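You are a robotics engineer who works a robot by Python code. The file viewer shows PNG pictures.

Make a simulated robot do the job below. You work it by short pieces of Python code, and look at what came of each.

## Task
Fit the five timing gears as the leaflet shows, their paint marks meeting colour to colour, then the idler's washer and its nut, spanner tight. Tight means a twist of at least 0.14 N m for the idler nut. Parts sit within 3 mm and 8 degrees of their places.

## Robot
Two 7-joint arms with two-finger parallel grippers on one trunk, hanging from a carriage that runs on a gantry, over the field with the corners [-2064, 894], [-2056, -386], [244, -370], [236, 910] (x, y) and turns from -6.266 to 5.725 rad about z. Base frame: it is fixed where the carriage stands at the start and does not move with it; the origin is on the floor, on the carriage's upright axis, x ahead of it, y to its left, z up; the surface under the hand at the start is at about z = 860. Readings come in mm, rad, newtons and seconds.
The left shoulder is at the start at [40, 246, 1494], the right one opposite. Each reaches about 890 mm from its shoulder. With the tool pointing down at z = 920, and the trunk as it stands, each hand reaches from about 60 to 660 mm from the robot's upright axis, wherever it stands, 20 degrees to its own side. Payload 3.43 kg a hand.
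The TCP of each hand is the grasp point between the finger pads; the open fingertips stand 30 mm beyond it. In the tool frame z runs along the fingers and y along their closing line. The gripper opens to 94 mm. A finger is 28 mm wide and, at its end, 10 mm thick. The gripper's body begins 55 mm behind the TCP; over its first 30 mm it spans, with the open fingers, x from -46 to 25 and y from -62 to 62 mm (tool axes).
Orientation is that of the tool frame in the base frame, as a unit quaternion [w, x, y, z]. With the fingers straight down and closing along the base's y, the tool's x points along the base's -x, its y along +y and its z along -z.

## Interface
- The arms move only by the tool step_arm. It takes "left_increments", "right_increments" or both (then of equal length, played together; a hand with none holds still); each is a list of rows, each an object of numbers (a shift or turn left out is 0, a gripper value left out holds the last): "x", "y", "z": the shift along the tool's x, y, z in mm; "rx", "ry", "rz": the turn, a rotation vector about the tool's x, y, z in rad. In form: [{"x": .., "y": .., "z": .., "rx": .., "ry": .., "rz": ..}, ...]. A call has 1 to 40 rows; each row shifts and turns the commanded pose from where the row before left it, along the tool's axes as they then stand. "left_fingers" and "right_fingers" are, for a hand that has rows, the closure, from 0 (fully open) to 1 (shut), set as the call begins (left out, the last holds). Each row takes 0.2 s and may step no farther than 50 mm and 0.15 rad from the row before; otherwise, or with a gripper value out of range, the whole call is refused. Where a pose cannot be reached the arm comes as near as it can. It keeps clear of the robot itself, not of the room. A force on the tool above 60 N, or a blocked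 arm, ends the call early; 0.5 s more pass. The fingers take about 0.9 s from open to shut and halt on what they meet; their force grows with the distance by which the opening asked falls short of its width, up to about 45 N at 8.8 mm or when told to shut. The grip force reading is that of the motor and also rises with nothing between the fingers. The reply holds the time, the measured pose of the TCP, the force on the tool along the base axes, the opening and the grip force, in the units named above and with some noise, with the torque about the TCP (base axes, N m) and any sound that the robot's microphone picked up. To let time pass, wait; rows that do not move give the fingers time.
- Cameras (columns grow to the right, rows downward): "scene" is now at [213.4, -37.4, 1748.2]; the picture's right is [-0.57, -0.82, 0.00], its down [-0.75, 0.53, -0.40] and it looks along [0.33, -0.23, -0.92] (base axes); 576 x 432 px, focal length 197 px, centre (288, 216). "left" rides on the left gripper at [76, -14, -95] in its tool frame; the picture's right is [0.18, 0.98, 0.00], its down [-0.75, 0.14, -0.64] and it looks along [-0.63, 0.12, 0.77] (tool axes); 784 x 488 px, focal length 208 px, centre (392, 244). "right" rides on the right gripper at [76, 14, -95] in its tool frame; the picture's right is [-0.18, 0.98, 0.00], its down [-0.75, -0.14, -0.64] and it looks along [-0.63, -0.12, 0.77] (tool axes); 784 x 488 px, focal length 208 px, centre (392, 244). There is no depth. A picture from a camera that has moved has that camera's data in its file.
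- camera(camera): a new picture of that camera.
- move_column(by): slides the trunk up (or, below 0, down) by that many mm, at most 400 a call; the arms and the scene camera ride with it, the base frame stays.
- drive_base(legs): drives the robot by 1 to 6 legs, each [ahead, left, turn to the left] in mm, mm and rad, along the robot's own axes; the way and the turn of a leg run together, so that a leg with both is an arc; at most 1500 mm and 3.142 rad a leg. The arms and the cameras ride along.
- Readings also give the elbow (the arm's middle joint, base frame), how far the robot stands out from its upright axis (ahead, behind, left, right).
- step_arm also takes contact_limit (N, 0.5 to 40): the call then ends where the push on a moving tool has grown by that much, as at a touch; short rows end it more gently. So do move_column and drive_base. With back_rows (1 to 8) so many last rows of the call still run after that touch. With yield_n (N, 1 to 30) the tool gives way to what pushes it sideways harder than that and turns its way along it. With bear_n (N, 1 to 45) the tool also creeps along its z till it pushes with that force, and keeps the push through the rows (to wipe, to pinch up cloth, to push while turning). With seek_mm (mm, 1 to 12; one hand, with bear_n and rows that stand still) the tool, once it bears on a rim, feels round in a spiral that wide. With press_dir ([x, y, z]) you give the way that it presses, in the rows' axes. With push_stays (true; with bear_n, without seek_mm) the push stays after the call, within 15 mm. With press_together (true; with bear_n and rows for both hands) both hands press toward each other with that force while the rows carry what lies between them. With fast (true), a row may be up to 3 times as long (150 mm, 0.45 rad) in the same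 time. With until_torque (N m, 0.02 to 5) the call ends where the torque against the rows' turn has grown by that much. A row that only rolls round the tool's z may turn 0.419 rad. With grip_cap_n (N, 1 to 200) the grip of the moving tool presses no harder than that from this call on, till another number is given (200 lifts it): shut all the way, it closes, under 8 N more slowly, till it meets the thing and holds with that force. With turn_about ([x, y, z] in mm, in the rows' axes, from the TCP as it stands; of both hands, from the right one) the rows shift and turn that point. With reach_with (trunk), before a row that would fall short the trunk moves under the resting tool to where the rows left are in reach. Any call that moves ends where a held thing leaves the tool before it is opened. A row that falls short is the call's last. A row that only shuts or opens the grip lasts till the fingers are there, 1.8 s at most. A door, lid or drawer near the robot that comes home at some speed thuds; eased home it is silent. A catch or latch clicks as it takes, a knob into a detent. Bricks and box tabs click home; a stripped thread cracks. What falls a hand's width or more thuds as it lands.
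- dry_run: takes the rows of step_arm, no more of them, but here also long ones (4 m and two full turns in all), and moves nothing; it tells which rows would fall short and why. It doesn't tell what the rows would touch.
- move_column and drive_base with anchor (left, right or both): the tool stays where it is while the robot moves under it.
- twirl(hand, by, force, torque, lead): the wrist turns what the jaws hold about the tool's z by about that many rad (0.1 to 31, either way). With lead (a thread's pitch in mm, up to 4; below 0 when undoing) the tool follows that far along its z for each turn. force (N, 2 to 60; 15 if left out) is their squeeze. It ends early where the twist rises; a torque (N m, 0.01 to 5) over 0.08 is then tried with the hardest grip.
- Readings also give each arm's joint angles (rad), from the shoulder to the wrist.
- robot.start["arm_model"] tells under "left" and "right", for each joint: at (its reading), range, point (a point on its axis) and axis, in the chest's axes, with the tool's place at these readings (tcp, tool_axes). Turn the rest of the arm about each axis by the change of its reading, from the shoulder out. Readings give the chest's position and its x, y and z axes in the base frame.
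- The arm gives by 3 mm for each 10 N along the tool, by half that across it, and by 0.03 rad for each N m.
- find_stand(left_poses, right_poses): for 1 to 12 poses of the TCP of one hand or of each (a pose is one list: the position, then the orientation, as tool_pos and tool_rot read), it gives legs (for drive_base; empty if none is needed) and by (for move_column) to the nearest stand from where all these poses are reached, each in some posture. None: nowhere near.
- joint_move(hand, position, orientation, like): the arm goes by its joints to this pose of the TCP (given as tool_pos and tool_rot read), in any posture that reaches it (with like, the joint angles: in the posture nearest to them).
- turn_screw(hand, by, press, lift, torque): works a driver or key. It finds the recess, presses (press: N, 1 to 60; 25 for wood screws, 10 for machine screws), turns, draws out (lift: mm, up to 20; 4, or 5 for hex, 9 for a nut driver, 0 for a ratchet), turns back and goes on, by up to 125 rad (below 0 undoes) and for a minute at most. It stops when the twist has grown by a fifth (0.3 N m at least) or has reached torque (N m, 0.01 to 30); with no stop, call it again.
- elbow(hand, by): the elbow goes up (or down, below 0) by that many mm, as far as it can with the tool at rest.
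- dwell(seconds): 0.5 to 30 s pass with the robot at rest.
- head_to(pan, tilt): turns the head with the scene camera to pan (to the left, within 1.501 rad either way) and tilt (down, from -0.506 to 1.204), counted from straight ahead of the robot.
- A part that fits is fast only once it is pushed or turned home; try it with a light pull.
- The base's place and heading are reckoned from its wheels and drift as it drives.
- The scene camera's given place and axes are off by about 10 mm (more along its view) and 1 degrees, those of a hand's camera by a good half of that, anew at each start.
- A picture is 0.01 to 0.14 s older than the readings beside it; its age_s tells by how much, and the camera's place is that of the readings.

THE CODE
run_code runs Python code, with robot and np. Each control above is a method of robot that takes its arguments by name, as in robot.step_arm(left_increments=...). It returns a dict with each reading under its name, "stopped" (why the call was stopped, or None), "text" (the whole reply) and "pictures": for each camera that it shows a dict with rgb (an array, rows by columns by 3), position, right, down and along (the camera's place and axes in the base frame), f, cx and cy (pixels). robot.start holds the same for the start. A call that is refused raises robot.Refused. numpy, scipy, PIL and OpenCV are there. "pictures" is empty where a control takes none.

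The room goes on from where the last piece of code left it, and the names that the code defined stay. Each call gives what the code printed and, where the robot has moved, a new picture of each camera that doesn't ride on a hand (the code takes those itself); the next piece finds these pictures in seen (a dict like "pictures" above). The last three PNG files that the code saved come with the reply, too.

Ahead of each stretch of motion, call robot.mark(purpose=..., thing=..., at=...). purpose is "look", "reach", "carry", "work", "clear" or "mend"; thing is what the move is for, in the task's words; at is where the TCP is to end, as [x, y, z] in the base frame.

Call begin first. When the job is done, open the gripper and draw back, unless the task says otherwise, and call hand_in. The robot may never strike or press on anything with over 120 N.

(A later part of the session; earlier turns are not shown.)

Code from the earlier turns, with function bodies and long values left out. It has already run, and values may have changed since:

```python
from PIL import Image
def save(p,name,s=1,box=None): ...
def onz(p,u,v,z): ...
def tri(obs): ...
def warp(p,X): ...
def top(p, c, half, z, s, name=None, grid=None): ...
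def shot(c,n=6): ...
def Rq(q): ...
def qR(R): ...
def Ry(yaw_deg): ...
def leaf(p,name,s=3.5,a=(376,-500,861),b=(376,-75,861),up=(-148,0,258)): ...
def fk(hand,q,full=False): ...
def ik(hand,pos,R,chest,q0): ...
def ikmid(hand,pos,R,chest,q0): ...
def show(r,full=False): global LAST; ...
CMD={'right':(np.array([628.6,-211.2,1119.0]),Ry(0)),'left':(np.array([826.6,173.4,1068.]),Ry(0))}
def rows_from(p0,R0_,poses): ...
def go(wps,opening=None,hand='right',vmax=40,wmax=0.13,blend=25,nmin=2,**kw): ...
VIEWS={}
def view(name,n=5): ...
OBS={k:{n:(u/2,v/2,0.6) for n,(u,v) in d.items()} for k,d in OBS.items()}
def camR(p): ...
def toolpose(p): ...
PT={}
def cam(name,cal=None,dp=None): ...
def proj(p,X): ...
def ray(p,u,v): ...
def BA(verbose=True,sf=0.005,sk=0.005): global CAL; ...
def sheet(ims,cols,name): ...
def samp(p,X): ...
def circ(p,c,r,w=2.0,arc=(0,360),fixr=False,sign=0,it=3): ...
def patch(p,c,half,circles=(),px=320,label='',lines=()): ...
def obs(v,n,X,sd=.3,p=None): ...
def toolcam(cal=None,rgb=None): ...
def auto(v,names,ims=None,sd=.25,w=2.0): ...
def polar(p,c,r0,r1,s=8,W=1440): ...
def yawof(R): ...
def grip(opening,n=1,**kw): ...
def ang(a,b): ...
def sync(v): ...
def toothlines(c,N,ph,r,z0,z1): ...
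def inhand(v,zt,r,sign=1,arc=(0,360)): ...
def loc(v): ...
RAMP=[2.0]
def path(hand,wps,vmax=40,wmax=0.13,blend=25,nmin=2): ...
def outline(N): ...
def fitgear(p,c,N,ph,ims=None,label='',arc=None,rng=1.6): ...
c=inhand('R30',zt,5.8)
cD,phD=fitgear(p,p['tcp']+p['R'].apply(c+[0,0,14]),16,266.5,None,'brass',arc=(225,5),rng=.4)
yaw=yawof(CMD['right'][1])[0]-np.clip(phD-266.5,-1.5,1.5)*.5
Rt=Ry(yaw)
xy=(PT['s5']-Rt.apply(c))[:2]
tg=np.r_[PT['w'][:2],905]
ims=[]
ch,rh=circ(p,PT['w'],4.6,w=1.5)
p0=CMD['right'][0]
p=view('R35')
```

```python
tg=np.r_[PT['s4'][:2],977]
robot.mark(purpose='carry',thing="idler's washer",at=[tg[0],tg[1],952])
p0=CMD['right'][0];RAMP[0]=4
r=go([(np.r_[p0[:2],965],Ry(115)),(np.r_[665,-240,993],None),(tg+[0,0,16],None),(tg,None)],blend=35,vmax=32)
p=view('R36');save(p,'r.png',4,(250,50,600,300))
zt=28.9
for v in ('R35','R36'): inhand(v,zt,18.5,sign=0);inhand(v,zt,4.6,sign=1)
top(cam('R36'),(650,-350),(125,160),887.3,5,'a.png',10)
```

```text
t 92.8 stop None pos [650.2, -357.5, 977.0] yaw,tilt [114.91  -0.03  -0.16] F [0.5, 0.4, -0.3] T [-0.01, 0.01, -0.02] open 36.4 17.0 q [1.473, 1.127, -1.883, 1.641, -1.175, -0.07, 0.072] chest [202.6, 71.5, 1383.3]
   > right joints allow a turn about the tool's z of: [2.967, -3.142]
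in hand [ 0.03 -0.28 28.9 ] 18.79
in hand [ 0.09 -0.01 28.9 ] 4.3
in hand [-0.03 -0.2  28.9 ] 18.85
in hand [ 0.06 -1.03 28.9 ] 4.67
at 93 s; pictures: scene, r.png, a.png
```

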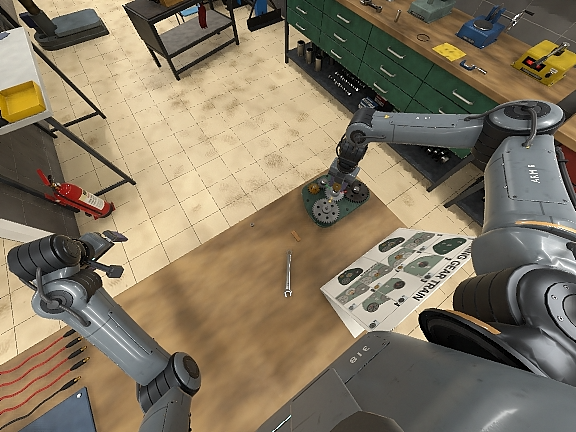

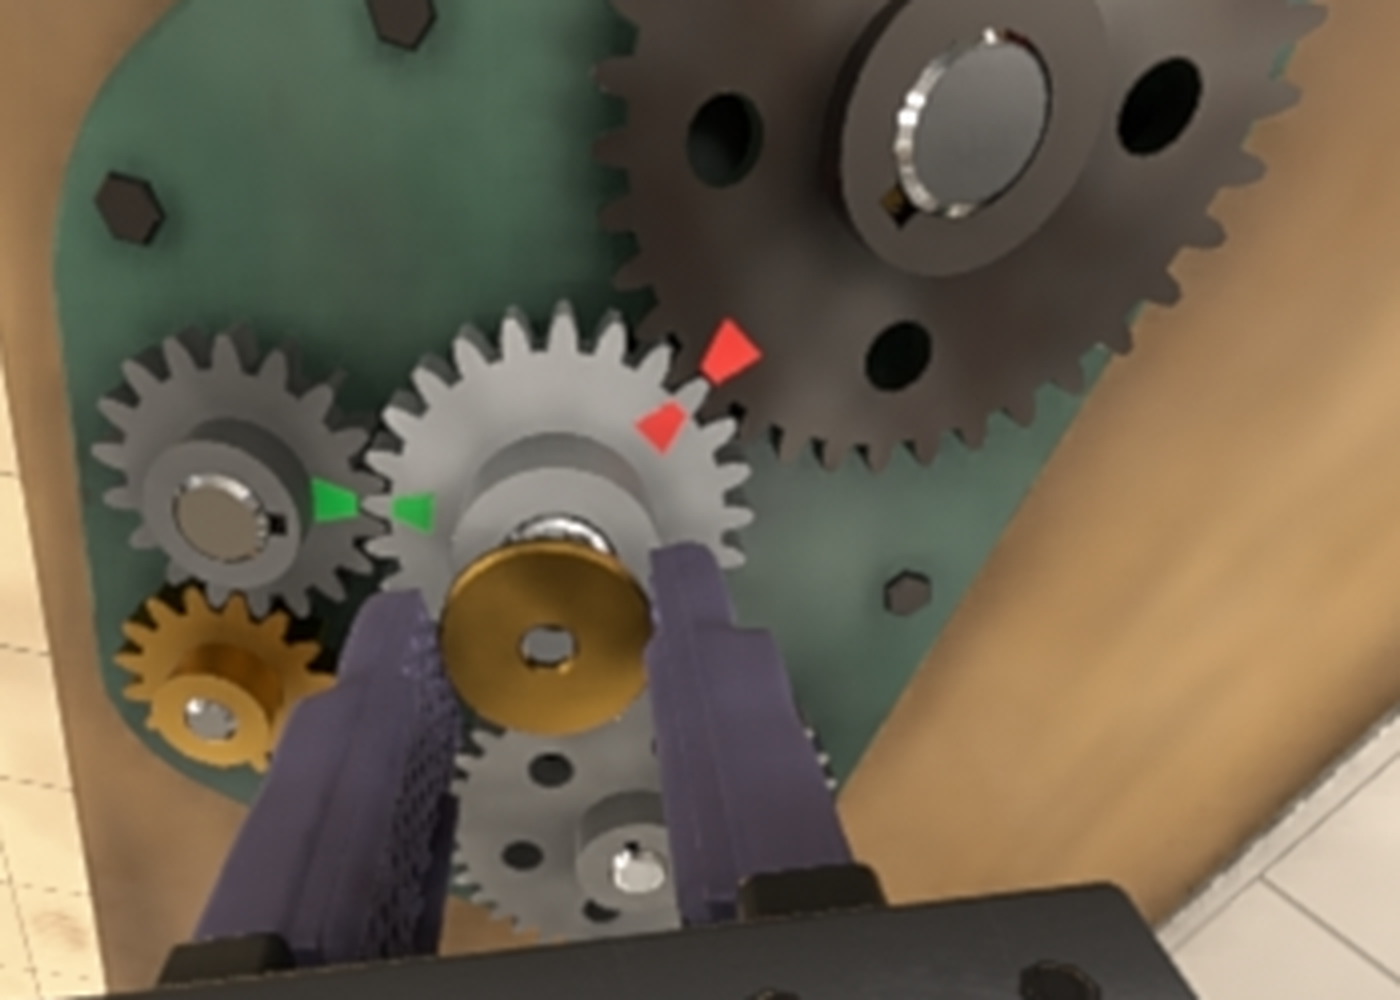

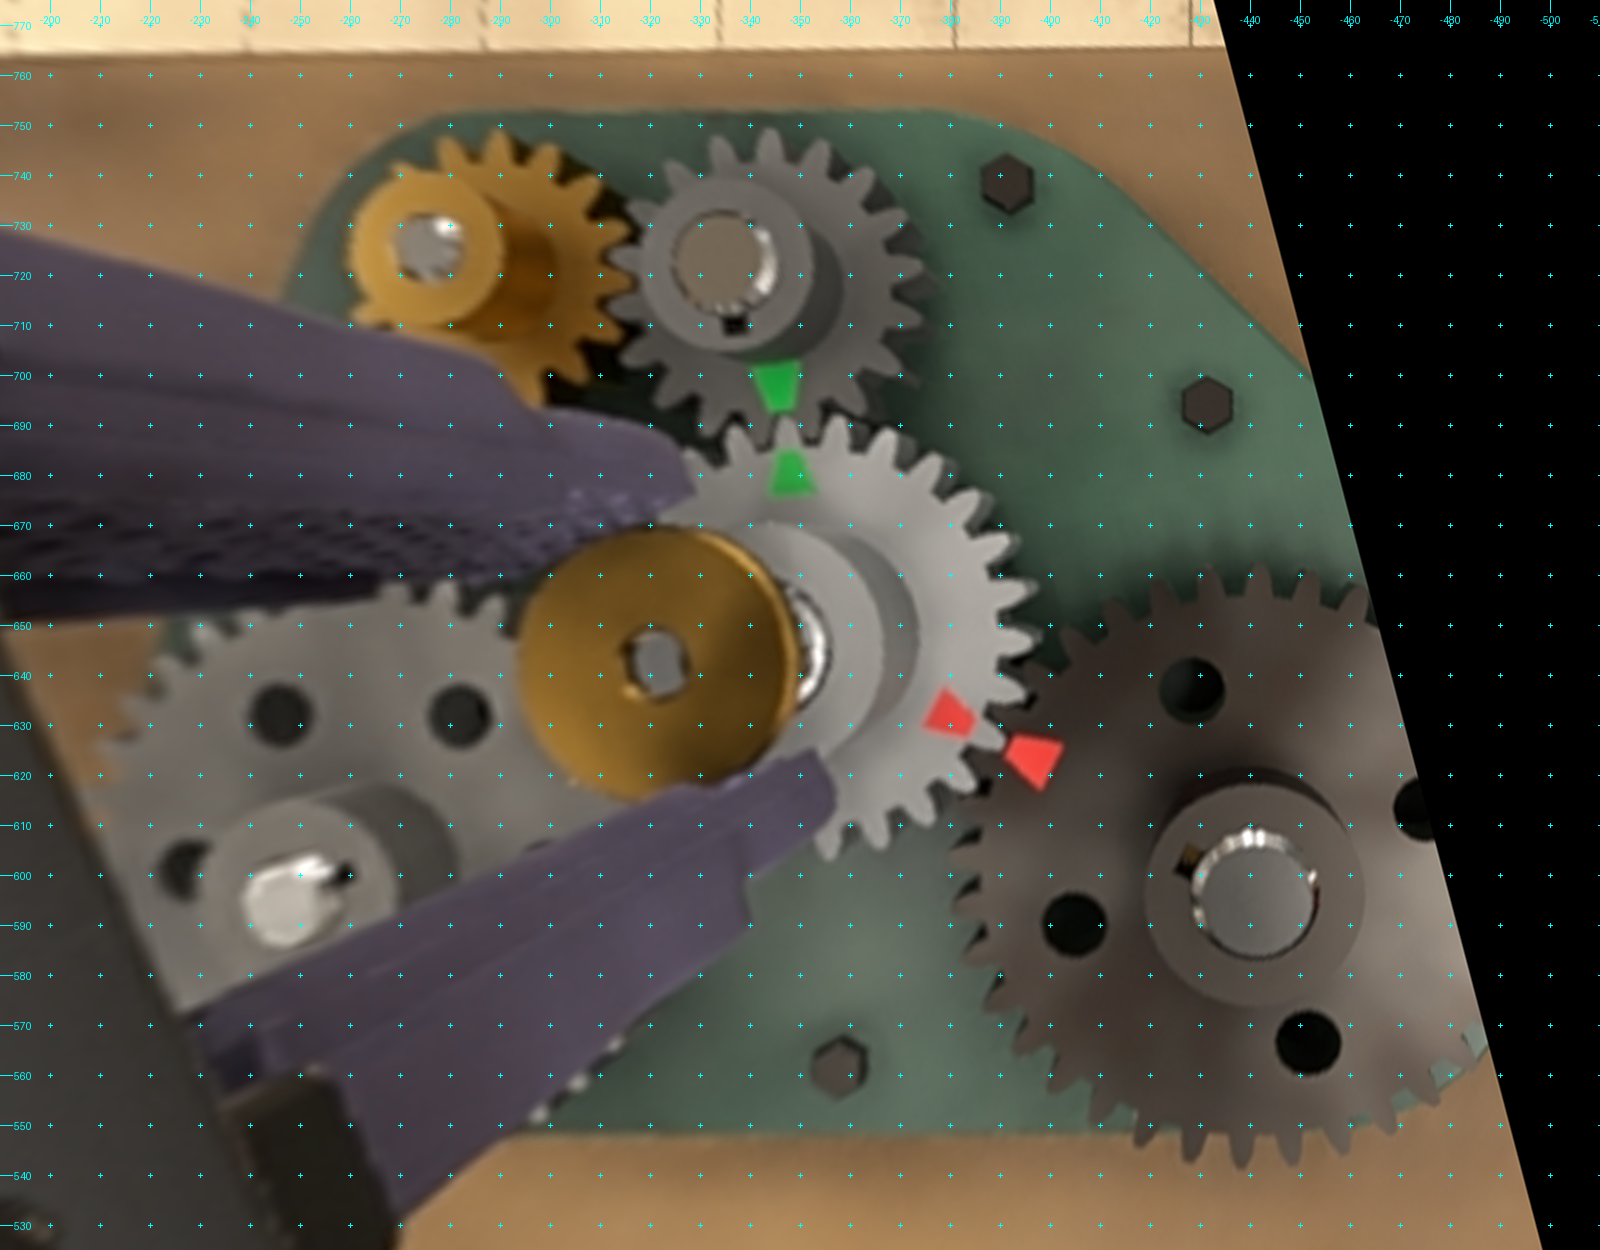

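```python
for n,(a,b) in dict(b4=(1005,182),b3=(1206,405),b1=(835,1069),s1=(718,262),s2=(1257,900),s5=(424,246),s3=(283,906)).items(): obs('R36',n,[775-b/5,-190-a/5,887.3],.3)
BA(False);print(PT['s4'],PT['w'])
p=cam('R36');fitgear(p,np.r_[PT['s4'][:2],899.7],26,5.7,None,'idler',arc=(215,20));print(circ(p,np.r_[PT['s4'][:2],919.7],20.5,arc=(230,350),fixr=True))
c=np.array([-.35,-.2,28.9])
sync('R36');Rt=Ry(115);xy=(PT['s4']-Rt.apply(c))[:2];print(CMD['right'][0],xy)
r=go([(np.r_[xy,973],Rt),(np.r_[xy,949],None)],vmax=3.5,blend=2,contact_limit=3)
p=view('R37');save(p,'r.png',6,(300,130,480,290))
```

```text
cal [-3.18  2.15  1.63] [-0.23  0.24 -0.36] [-0.12  0.01] sd [0.35 0.25 0.5 ] [0.07 0.06 0.06] [0.16 0.06]
R0 [-0.36 -0.03  0.09] [ 0.02 -0.02 -0.05] rms 0.39 [('ring', np.float64(1.0))]
R1 [-0.09  0.2   0.74] [-0.03  0.05  0.02] rms 0.18 []
R2 [-0.16 -0.31 -0.39] [-0.01  0.01 -0.12] rms 0.27 []
R3 [-0.08 -0.38 -0.09] [ 0.06 -0.08 -0.06] rms 0.26 []
R4 [ 0.09 -0.44  0.15] [ 0.01 -0.02 -0.01] rms 0.05 []
R7 [ 0.14  0.04 -0.07] [-0.    0.03  0.05] rms 0.24 []
R5 [ 0.4   0.09 -0.18] [ 0.01 -0.    0.01] rms 0.02 []
R9 [ 0.53  0.42 -0.17] [-0.05 -0.01 -0.01] rms 0.32 []
R10 [-0.19  1.01 -0.06] [ 0.01 -0.01 -0.01] rms 0.13 []
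R12 [ 0.27 -0.2   0.03] [-0.01 -0.    0.01] rms 0.11 []
R16 [ 0.   -0.21 -0.08] [-0.01  0.   -0.  ] rms 0.05 []
R18 [-0.52 -0.07 -0.03] [-0.    0.01 -0.  ] rms 0.05 []
R20 [-0.1   0.03 -0.35] [ 0.04 -0.07 -0.03] rms 0.42 [('s1', np.float64(0.9))]
R23 [0.27 0.46 0.26] [ 0.01 -0.01 -0.  ] rms 0.05 []
R25 [ 0.25  0.53 -0.05] [-0.03 -0.01  0.05] rms 0.15 []
R28 [-0.11 -0.11 -0.05] [-0.  0. -0.] rms 0.02 []
R30 [-0.71 -0.28 -0.06] [0.02 0.02 0.09] rms 0.29 []
R33 [-0.52 -0.02  0.04] [-0.    0.01  0.  ] rms 0.05 []
R36 [ 0.54 -0.57  0.33] [0.05 0.   0.04] rms 0.35 []
[ 649.13 -357.3   937.22] [685.32 -79.63 861.69]
idler [ 649.19 -357.34  899.7 ] 5.83 0.977
(array([ 649.26, -357.85,  919.7 ]), np.float64(20.500212181397615))
[ 650.3  -357.65  976.89] [ 649.09 -357.71]
t 95.3 stop stopped in row 10 (right hand): the force on the tool changed by as much as was asked; the commanded pose now lies on the row's line, as far along as the tool got pos [649.2, -356.7, 952.7] yaw,tilt [115.22   0.35   0.09] F [-0.8, -0.2, -0.4] T [-0.02, 0.0, 0.0] open 36.4 17.0 q [1.422, 1.103, -1.892, 1.599, -1.122, -0.075, 0.047] chest [202.6, 71.6, 1383.3]
   > right joints allow a turn about the tool's z of: [2.967, -3.142]
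   > stopped in row 10 (right hand): the force on the tool changed by as much as was asked; the commanded pose now lies on the row's line, as far along as the tool got
at 95 s; pictures: scene, r.png
```

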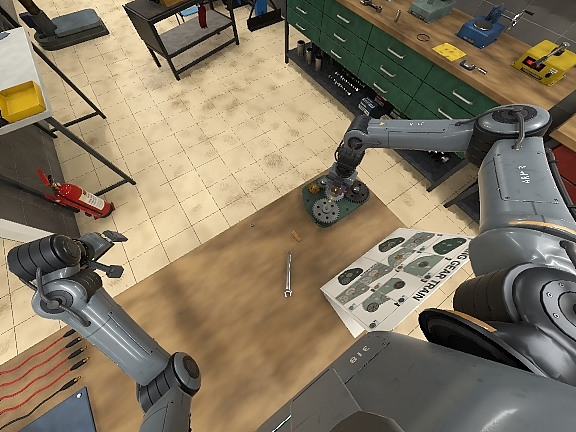

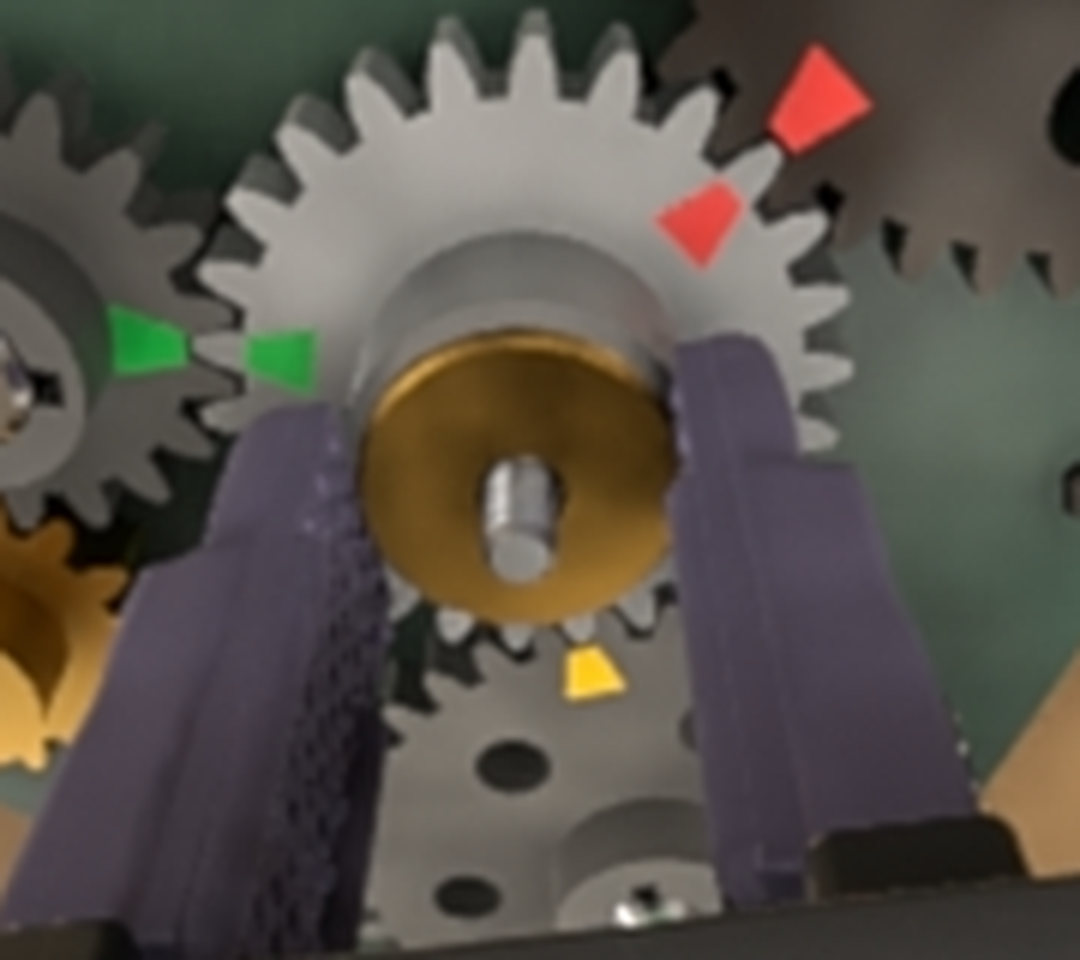

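```python
robot.mark(purpose='clear',thing="idler's washer",at=[649,-357,990])
r=grip(46);p=view('R38')
p0=CMD['right'][0];tg=np.r_[PT['n'][:2],912]
robot.mark(purpose='reach',thing="idler nut",at=[tg[0],tg[1],892.5])
r=go([(np.r_[p0[:2],998],None),(np.r_[tg[:2],965],Ry(108)),(tg,None)],blend=28,vmax=40)
p=view('R39');save(p,'r.png',2)
ims=[];auto('R39',['n'],ims);loc('R39');p=cam('R39')
def hexl(c,af,ph):
    v=[np.array(c)+af/np.sqrt(3)*np.array([np.cos(a),np.sin(a),0]) for a in np.radians(ph+30+60*np.arange(7))]
    return [[v[i],v[i]+(v[i+1]-v[i])*.3] for i in range(6)]+[[v[i+1],v[i+1]+(v[i]-v[i+1])*.3] for i in range(6)]
sheet([patch(p,PT['n'],16,[(PT['n'],4)],px=600,lines=hexl(PT['n'],13,18)+hexl(np.r_[PT['n'][:2],858.6],13,18)),patch(cam('R38'),np.r_[PT['s4'][:2],923],25,[(np.r_[PT['s4'][:2],923],18.5),(PT['s4'],3.3)],px=600)],2,'a.png')
```

```text
t 96.0 stop None pos [649.2, -356.8, 952.7] yaw,tilt [115.22   0.35   0.09] F [-0.1, 0.4, -0.2] T [0.01, 0.01, 0.0] open 46.5 0.1 q [1.422, 1.103, -1.892, 1.599, -1.122, -0.075, 0.047] chest [202.6, 71.6, 1383.3]
   > left_mean force: [-0.24, 0.13, -0.41]
   > right_mean force: [-0.13, -0.24, 0.03]
   > right joints allow a turn about the tool's z of: [2.967, -3.142]
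t 99.3 stop None pos [735.7, 4.5, 911.8] yaw,tilt [108.3   -0.03  -0.16] F [-0.3, -0.6, 0.1] T [0.0, -0.05, -0.02] open 46.5 0.1 q [1.302, 0.161, -1.817, 1.079, -1.196, -0.103, 0.616] chest [202.1, 70.0, 1382.9]
   > right joints allow a turn about the tool's z of: [2.618, -4.014]
R39 dp [-0.21 -0.23 -0.11] [-0.  0.  0.] res [0.03] tcp [734.76   4.52 911.14] [108.06   0.01  -0.3 ]
at 99 s; pictures: scene, r.png, a.png
```

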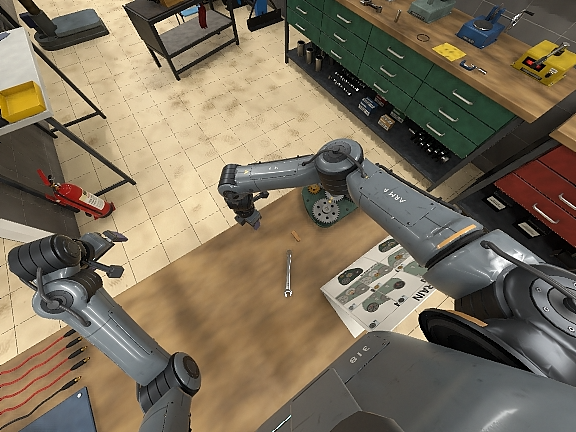

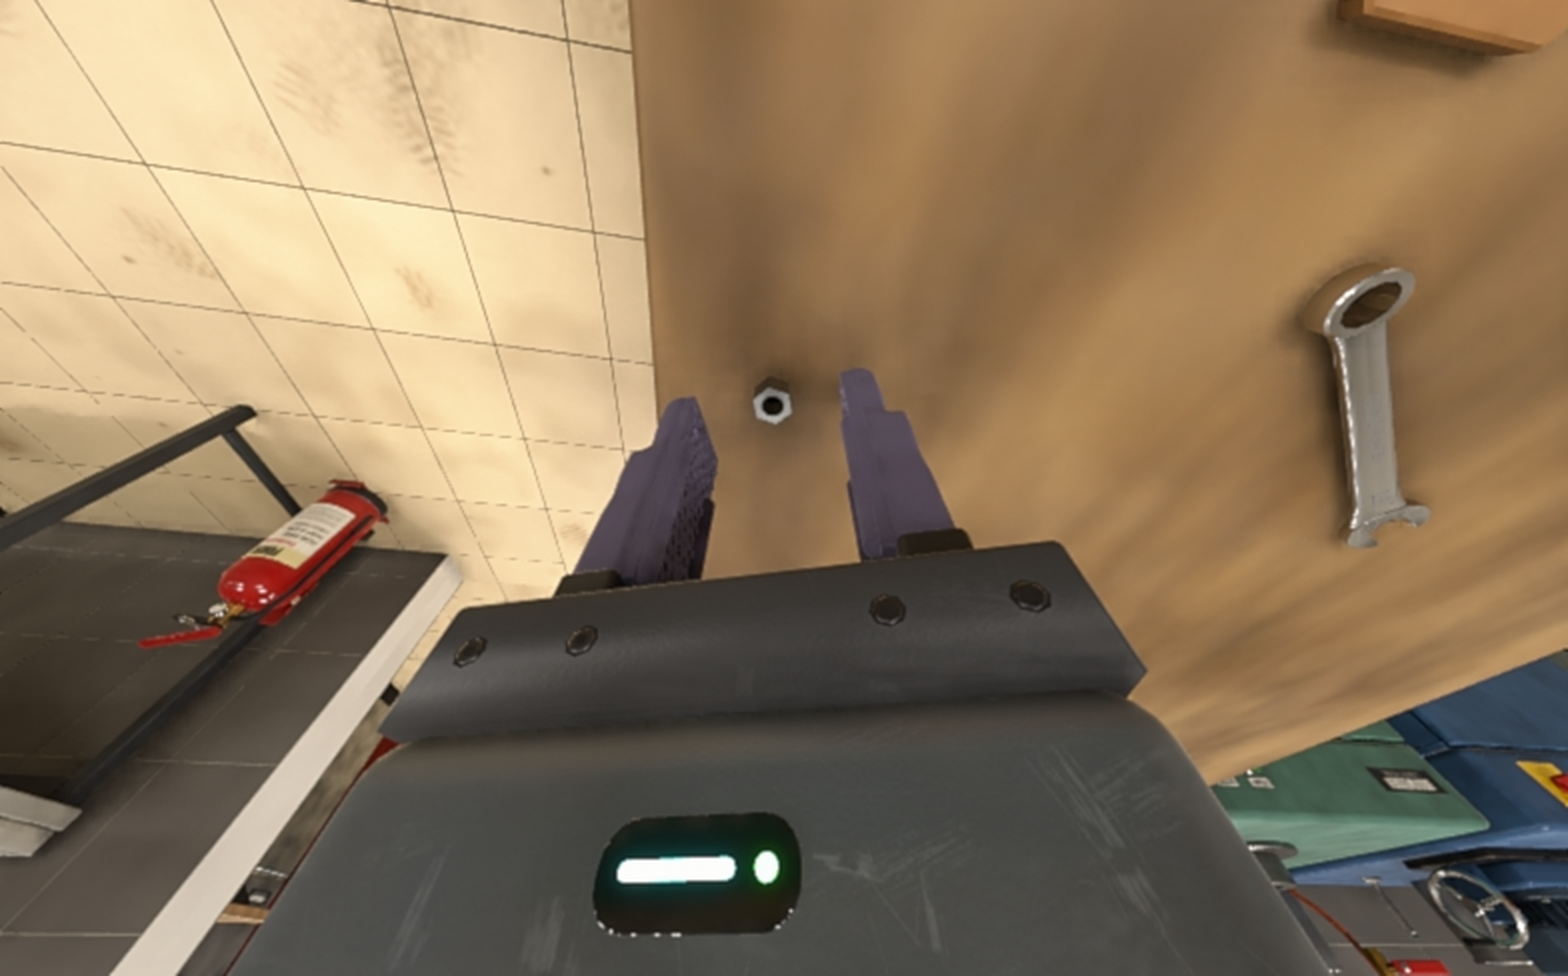

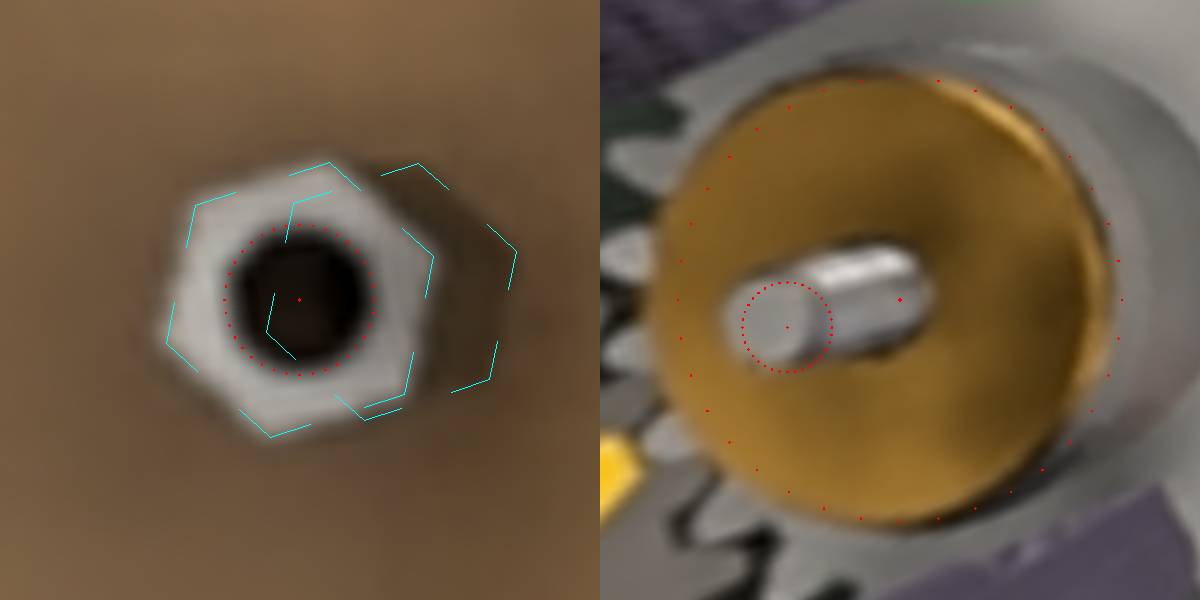

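```python
sync('R39')
r=go([(np.r_[PT['n'][:2],893],Ry(108))],vmax=12,opening=26)
p=view('R40');auto('R40',['n']);loc('R40');p=cam('R40')
d=p['R'].inv().apply(PT['n']-p['tcp']);print('nut in tool',d)
if abs(d[0])<.6:
    r=grip(0,n=3,grip_cap_n=25);p=view('R41');save(p,'r.png',8,(330,160,450,270));c=inhand('R41',d[2],4)
```

```text
t 100.9 stop None pos [735.3, 7.2, 893.0] yaw,tilt [107.98  -0.13   0.19] F [-0.5, 0.1, 0.1] T [0.0, -0.02, 0.03] open 26.3 0.0 q [1.272, 0.141, -1.829, 1.03, -1.161, -0.105, 0.593] chest [202.0, 70.0, 1382.9]
   > right joints allow a turn about the tool's z of: [2.793, -4.014]
R40 dp [-0.27 -0.02  0.  ] [-0.  0. -0.] res [0.02] tcp [735.18   6.71 893.05] [107.77  -0.29   0.19]
nut in tool [ 1.06  0.25 24.92]
at 101 s; pictures: scene
```

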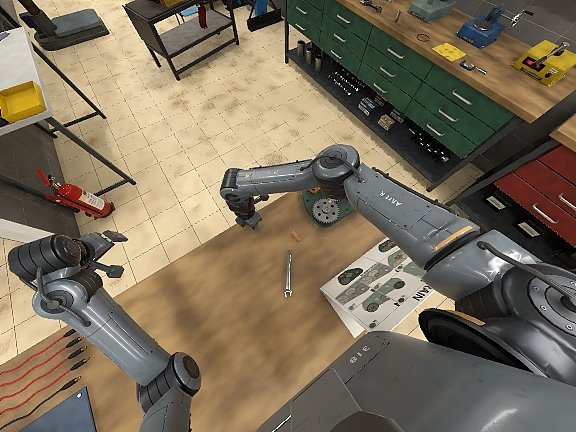

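```python
r=robot.step_arm(right_increments=[{'x':1.1,'y':.3},{'x':0},{'x':0},{'x':0}],right_fingers=1.0,grip_cap_n=25);show(r)
CMD['right']=(CMD['right'][0]+CMD['right'][1].apply([1.1,.3,0]),CMD['right'][1])
p=view('R41');save(p,'r.png',8,(330,160,450,270));c=inhand('R41',d[2],4)
assert 10<r['right_opening']<14
tg=np.r_[PT['s4'][:2],980]
robot.mark(purpose='carry',thing="idler nut",at=[tg[0],tg[1],971])
p0=CMD['right'][0];RAMP[0]=3
r=go([(np.r_[p0[:2],955],Ry(118)),(np.r_[680,-220,993],Ry(205)),(tg+[0,0,16],Ry(262)),(tg,None)],blend=35,vmax=36,wmax=.145)
p=view('R42');save(p,'b.png',4,(220,50,570,300));inhand('R42',d[2],4)
top(cam('R42'),(650,-350),(125,160),887.3,5,'a.png',10)
```

```text
t 101.8 stop None pos [734.7, 5.0, 893.5] yaw,tilt [107.98  -0.13   0.19] F [-0.2, -0.3, 0.4] T [-0.01, -0.01, -0.03] open 12.5 23.6 q [1.272, 0.145, -1.827, 1.031, -1.161, -0.105, 0.592] chest [202.0, 70.0, 1382.9]
   > left_mean force: [-0.06, -0.16, -0.06]
   > right_mean force: [-0.13, -0.12, 0.2]
   > right joints allow a turn about the tool's z of: [5.585, -4.014]
in hand [-0.24 -0.08 24.92] 3.98
t 106.7 stop None pos [648.7, -356.6, 978.3] yaw,tilt [261.72   0.15   0.17] F [0.4, 0.1, 0.5] T [0.0, 0.03, 0.0] open 12.4 23.3 q [1.674, 1.093, -2.166, 1.667, -1.063, 0.007, -2.438] chest [202.2, 71.5, 1383.0]
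   > right joints allow a turn about the tool's z of: [5.585, -0.524]
in hand [-0.45 -0.05 24.92] 3.51
at 107 s; pictures: scene, r.png, b.png, a.png
```

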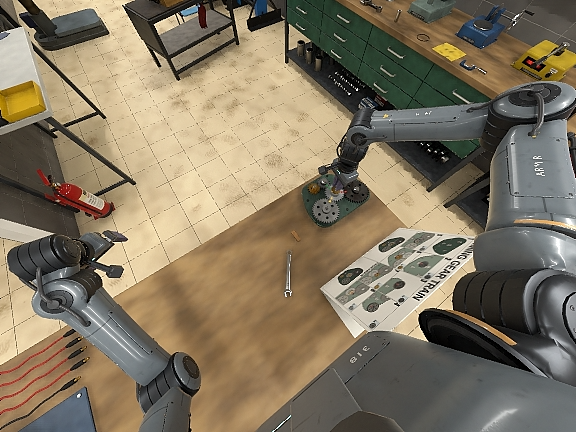

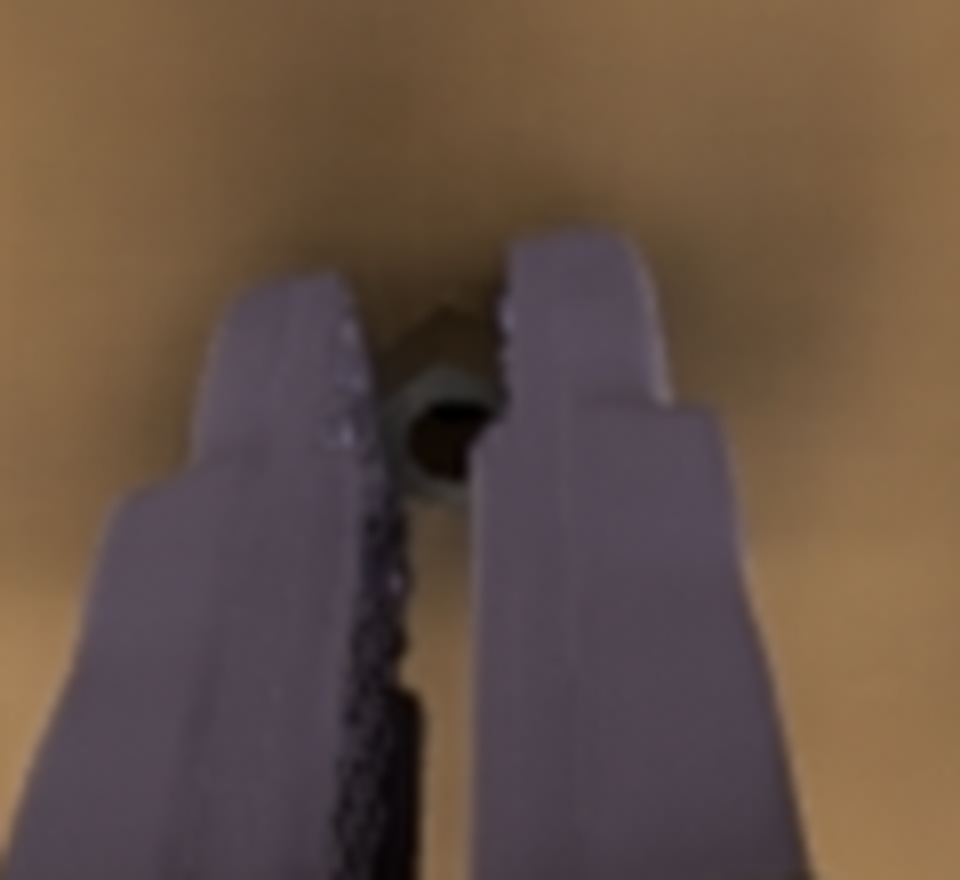

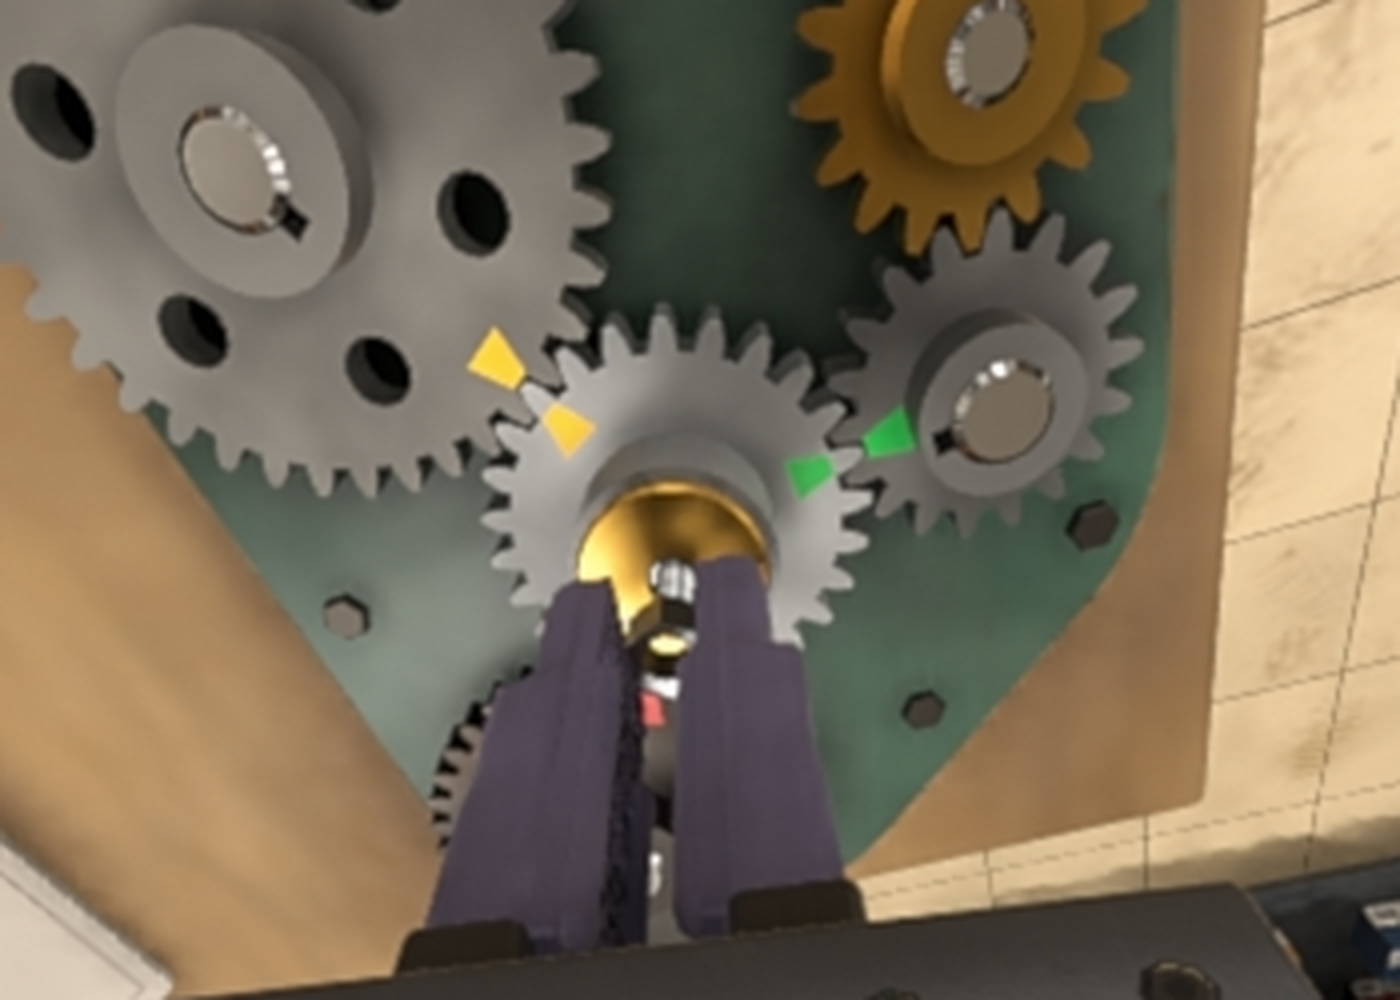

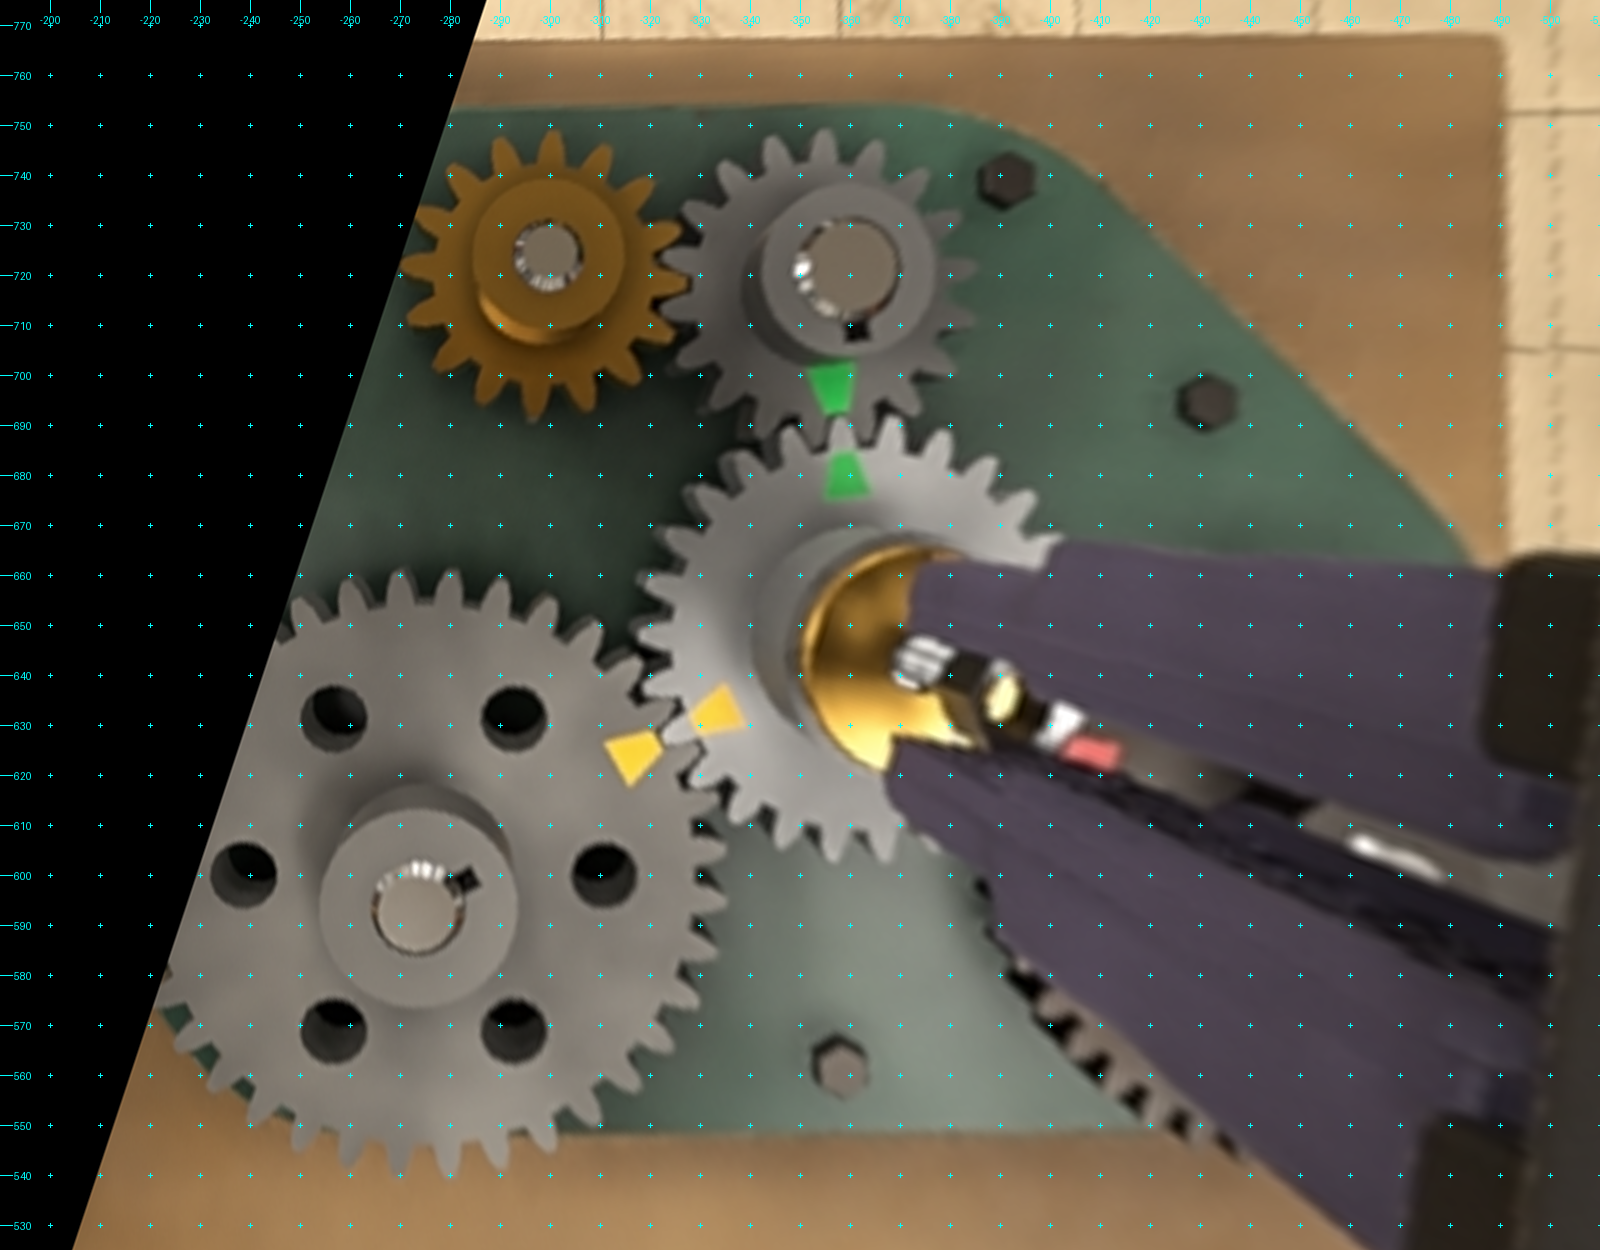

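```python
for n,(a,b) in dict(b4=(1011,178),b3=(1212,401),b1=(844,1072),s1=(854,264),s5=(549,249),s3=(418,915)).items(): obs('R42',n,[775-b/5,-190-a/5,887.3],.3)
def idl(v):
    p=cam(v);a=yawof(p['R'])[0]+169
    ci,ph=fitgear(p,np.array([649.2,-357.35,899.7]),26,5.8,None,'idler',arc=((a-75)%360,(a+75)%360));obs(v,'gi',ci,.15,p)
for v in ('R30','R36','R42'): idl(v)
BA(False);print(PT['s4'],PT['gi'])
c=np.array([-.3,-.1,34.4])
sync('R42');Rt=Ry(262);xy=(PT['s4']-Rt.apply(c))[:2];print(CMD['right'][0],xy)
r=go([(np.r_[xy,975],Rt),(np.r_[xy,964],None)],vmax=1.6,blend=1,contact_limit=3)
p=view('R43');save(p,'r.png',8,(330,160,450,270));idl('R43');loc('R43')
```

```text
idler [ 649.19 -357.15  899.7 ] 5.85 0.997
idler [ 649.18 -357.37  899.7 ] 5.77 0.985
idler [ 649.07 -357.4   899.7 ] 5.97 0.952
cal [-3.07  2.12  1.58] [-0.25  0.25 -0.35] [-0.13 -0.  ] sd [0.32 0.23 0.49] [0.07 0.06 0.06] [0.15 0.05]
R0 [-0.34 -0.13  0.09] [ 0.01 -0.01 -0.04] rms 0.39 [('ring', np.float64(1.0))]
R1 [-0.08  0.11  0.85] [-0.04  0.04  0.02] rms 0.17 []
R2 [-0.11 -0.38 -0.34] [-0.02  0.01 -0.11] rms 0.26 []
R3 [-0.02 -0.44 -0.06] [ 0.07 -0.08 -0.06] rms 0.27 []
R4 [ 0.13 -0.39  0.18] [ 0.01 -0.03 -0.01] rms 0.06 []
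R7 [ 0.18  0.03 -0.04] [-0.01  0.03  0.06] rms 0.24 []
R5 [ 0.45  0.13 -0.17] [ 0.01 -0.    0.  ] rms 0.02 []
R9 [ 0.56  0.4  -0.13] [-0.05 -0.01 -0.01] rms 0.33 []
R10 [-0.27  0.97 -0.  ] [ 0.01 -0.   -0.01] rms 0.11 []
R12 [ 0.23 -0.26  0.06] [-0.01 -0.01  0.01] rms 0.11 []
R16 [ 0.04 -0.21 -0.05] [-0.01 -0.   -0.  ] rms 0.06 []
R18 [-0.51 -0.03 -0.  ] [-0.    0.01 -0.  ] rms 0.04 []
R20 [-0.06  0.02 -0.27] [ 0.03 -0.06 -0.  ] rms 0.41 [('s1', np.float64(0.8))]
R23 [0.34 0.45 0.3 ] [ 0.01 -0.01 -0.  ] rms 0.06 []
R25 [0.29 0.52 0.05] [-0.03 -0.    0.04] rms 0.15 []
R28 [-0.06 -0.09 -0.04] [-0.  0. -0.] rms 0.01 []
R30 [-0.66 -0.26 -0.09] [0.03 0.02 0.1 ] rms 0.36 []
R33 [-0.46  0.    0.05] [0.   0.01 0.  ] rms 0.04 []
R36 [ 0.48 -0.6   0.43] [ 0.05 -0.02  0.05] rms 0.33 []
R39 [-0.11 -0.17 -0.09] [-0.  0.  0.] rms 0.02 []
R40 [-0.18  0.03  0.03] [ 0.  0. -0.] rms 0.02 []
R42 [-0.16  0.33 -0.68] [-0.04 -0.05 -0.06] rms 0.19 []
[ 649.21 -357.37  937.29] [ 649.02 -357.13  899.13]
[ 648.62 -356.38  977.29] [ 649.35 -357.09]
t 110.1 stop stopped in row 11 (right hand): the force on the tool changed by as much as was asked; the commanded pose now lies on the row's line, as far along as the tool got pos [649.8, -357.9, 965.0] yaw,tilt [262.21  -0.24  -0.1 ] F [-2.4, -2.2, -0.3] T [-0.01, 0.05, -0.03] open 12.4 22.8 q [1.642, 1.08, -2.169, 1.649, -1.03, -0.009, -2.447] chest [202.1, 71.3, 1383.0]
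   > right joints allow a turn about the tool's z of: [5.585, -0.524]
   > stopped in row 11 (right hand): the force on the tool changed by as much as was asked; the commanded pose now lies on the row's line, as far along as the tool got
idler [ 649.28 -358.38  899.7 ] 6.02 0.934
R43 dp [-0.21  1.36 -0.26] [ 0.01  0.   -0.  ] res [0.03] tcp [ 649.17 -356.47  964.95] [262.19  -0.15   0.02]
at 110 s; pictures: scene, r.png
```

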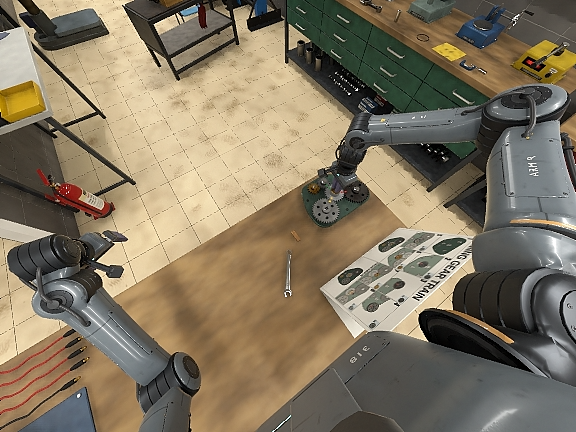

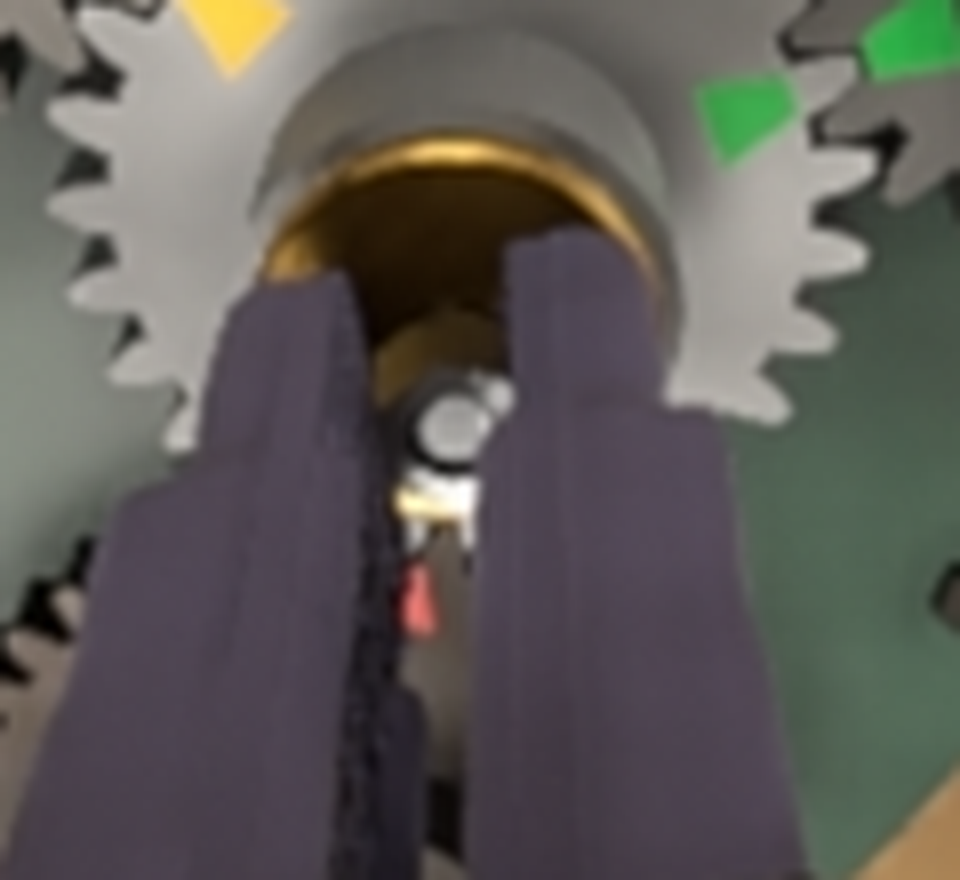

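```python
robot.mark(purpose='work',thing="idler nut",at=[649,-357,958])
rows=[{'rz':0.2}]+[{'rz':0.403}]*12+[{'rz':0.2}]
r=robot.step_arm(right_increments=rows,bear_n=3,until_torque=0.15);show(r)
CMD['right']=(np.array(r['right_tool_pos']),Rq(r['right_tool_rot']))
p=view('R44');idl('R44');loc('R44')
sheet([Image.fromarray(VIEWS[v]['rgb']).crop((350,180,420,250)).resize((770,770),Image.LANCZOS) for v in ('R43','R44')],2,'a.png');save(p,'r.png',2)
```

```text
t 113.8 stop None pos [649.2, -357.5, 963.4] yaw,tilt [321.83   0.29  -0.14] F [-4.0, -0.5, 3.8] T [0.03, 0.05, 0.05] open 12.4 23.5 q [1.098, 1.124, -1.401, 1.583, -1.314, -0.201, 2.651] chest [201.9, 71.4, 1383.0]
   > right joints allow a turn about the tool's z of: [0.349, -5.76]
idler [ 648.85 -358.52  899.7 ] 5.66 0.973
R44 dp [ 0.06  1.49 -0.23] [ 0.01 -0.    0.  ] res [0.02] tcp [ 648.73 -356.63  963.51] [321.7    0.31  -0.15]
at 114 s; pictures: scene, a.png, r.png
```

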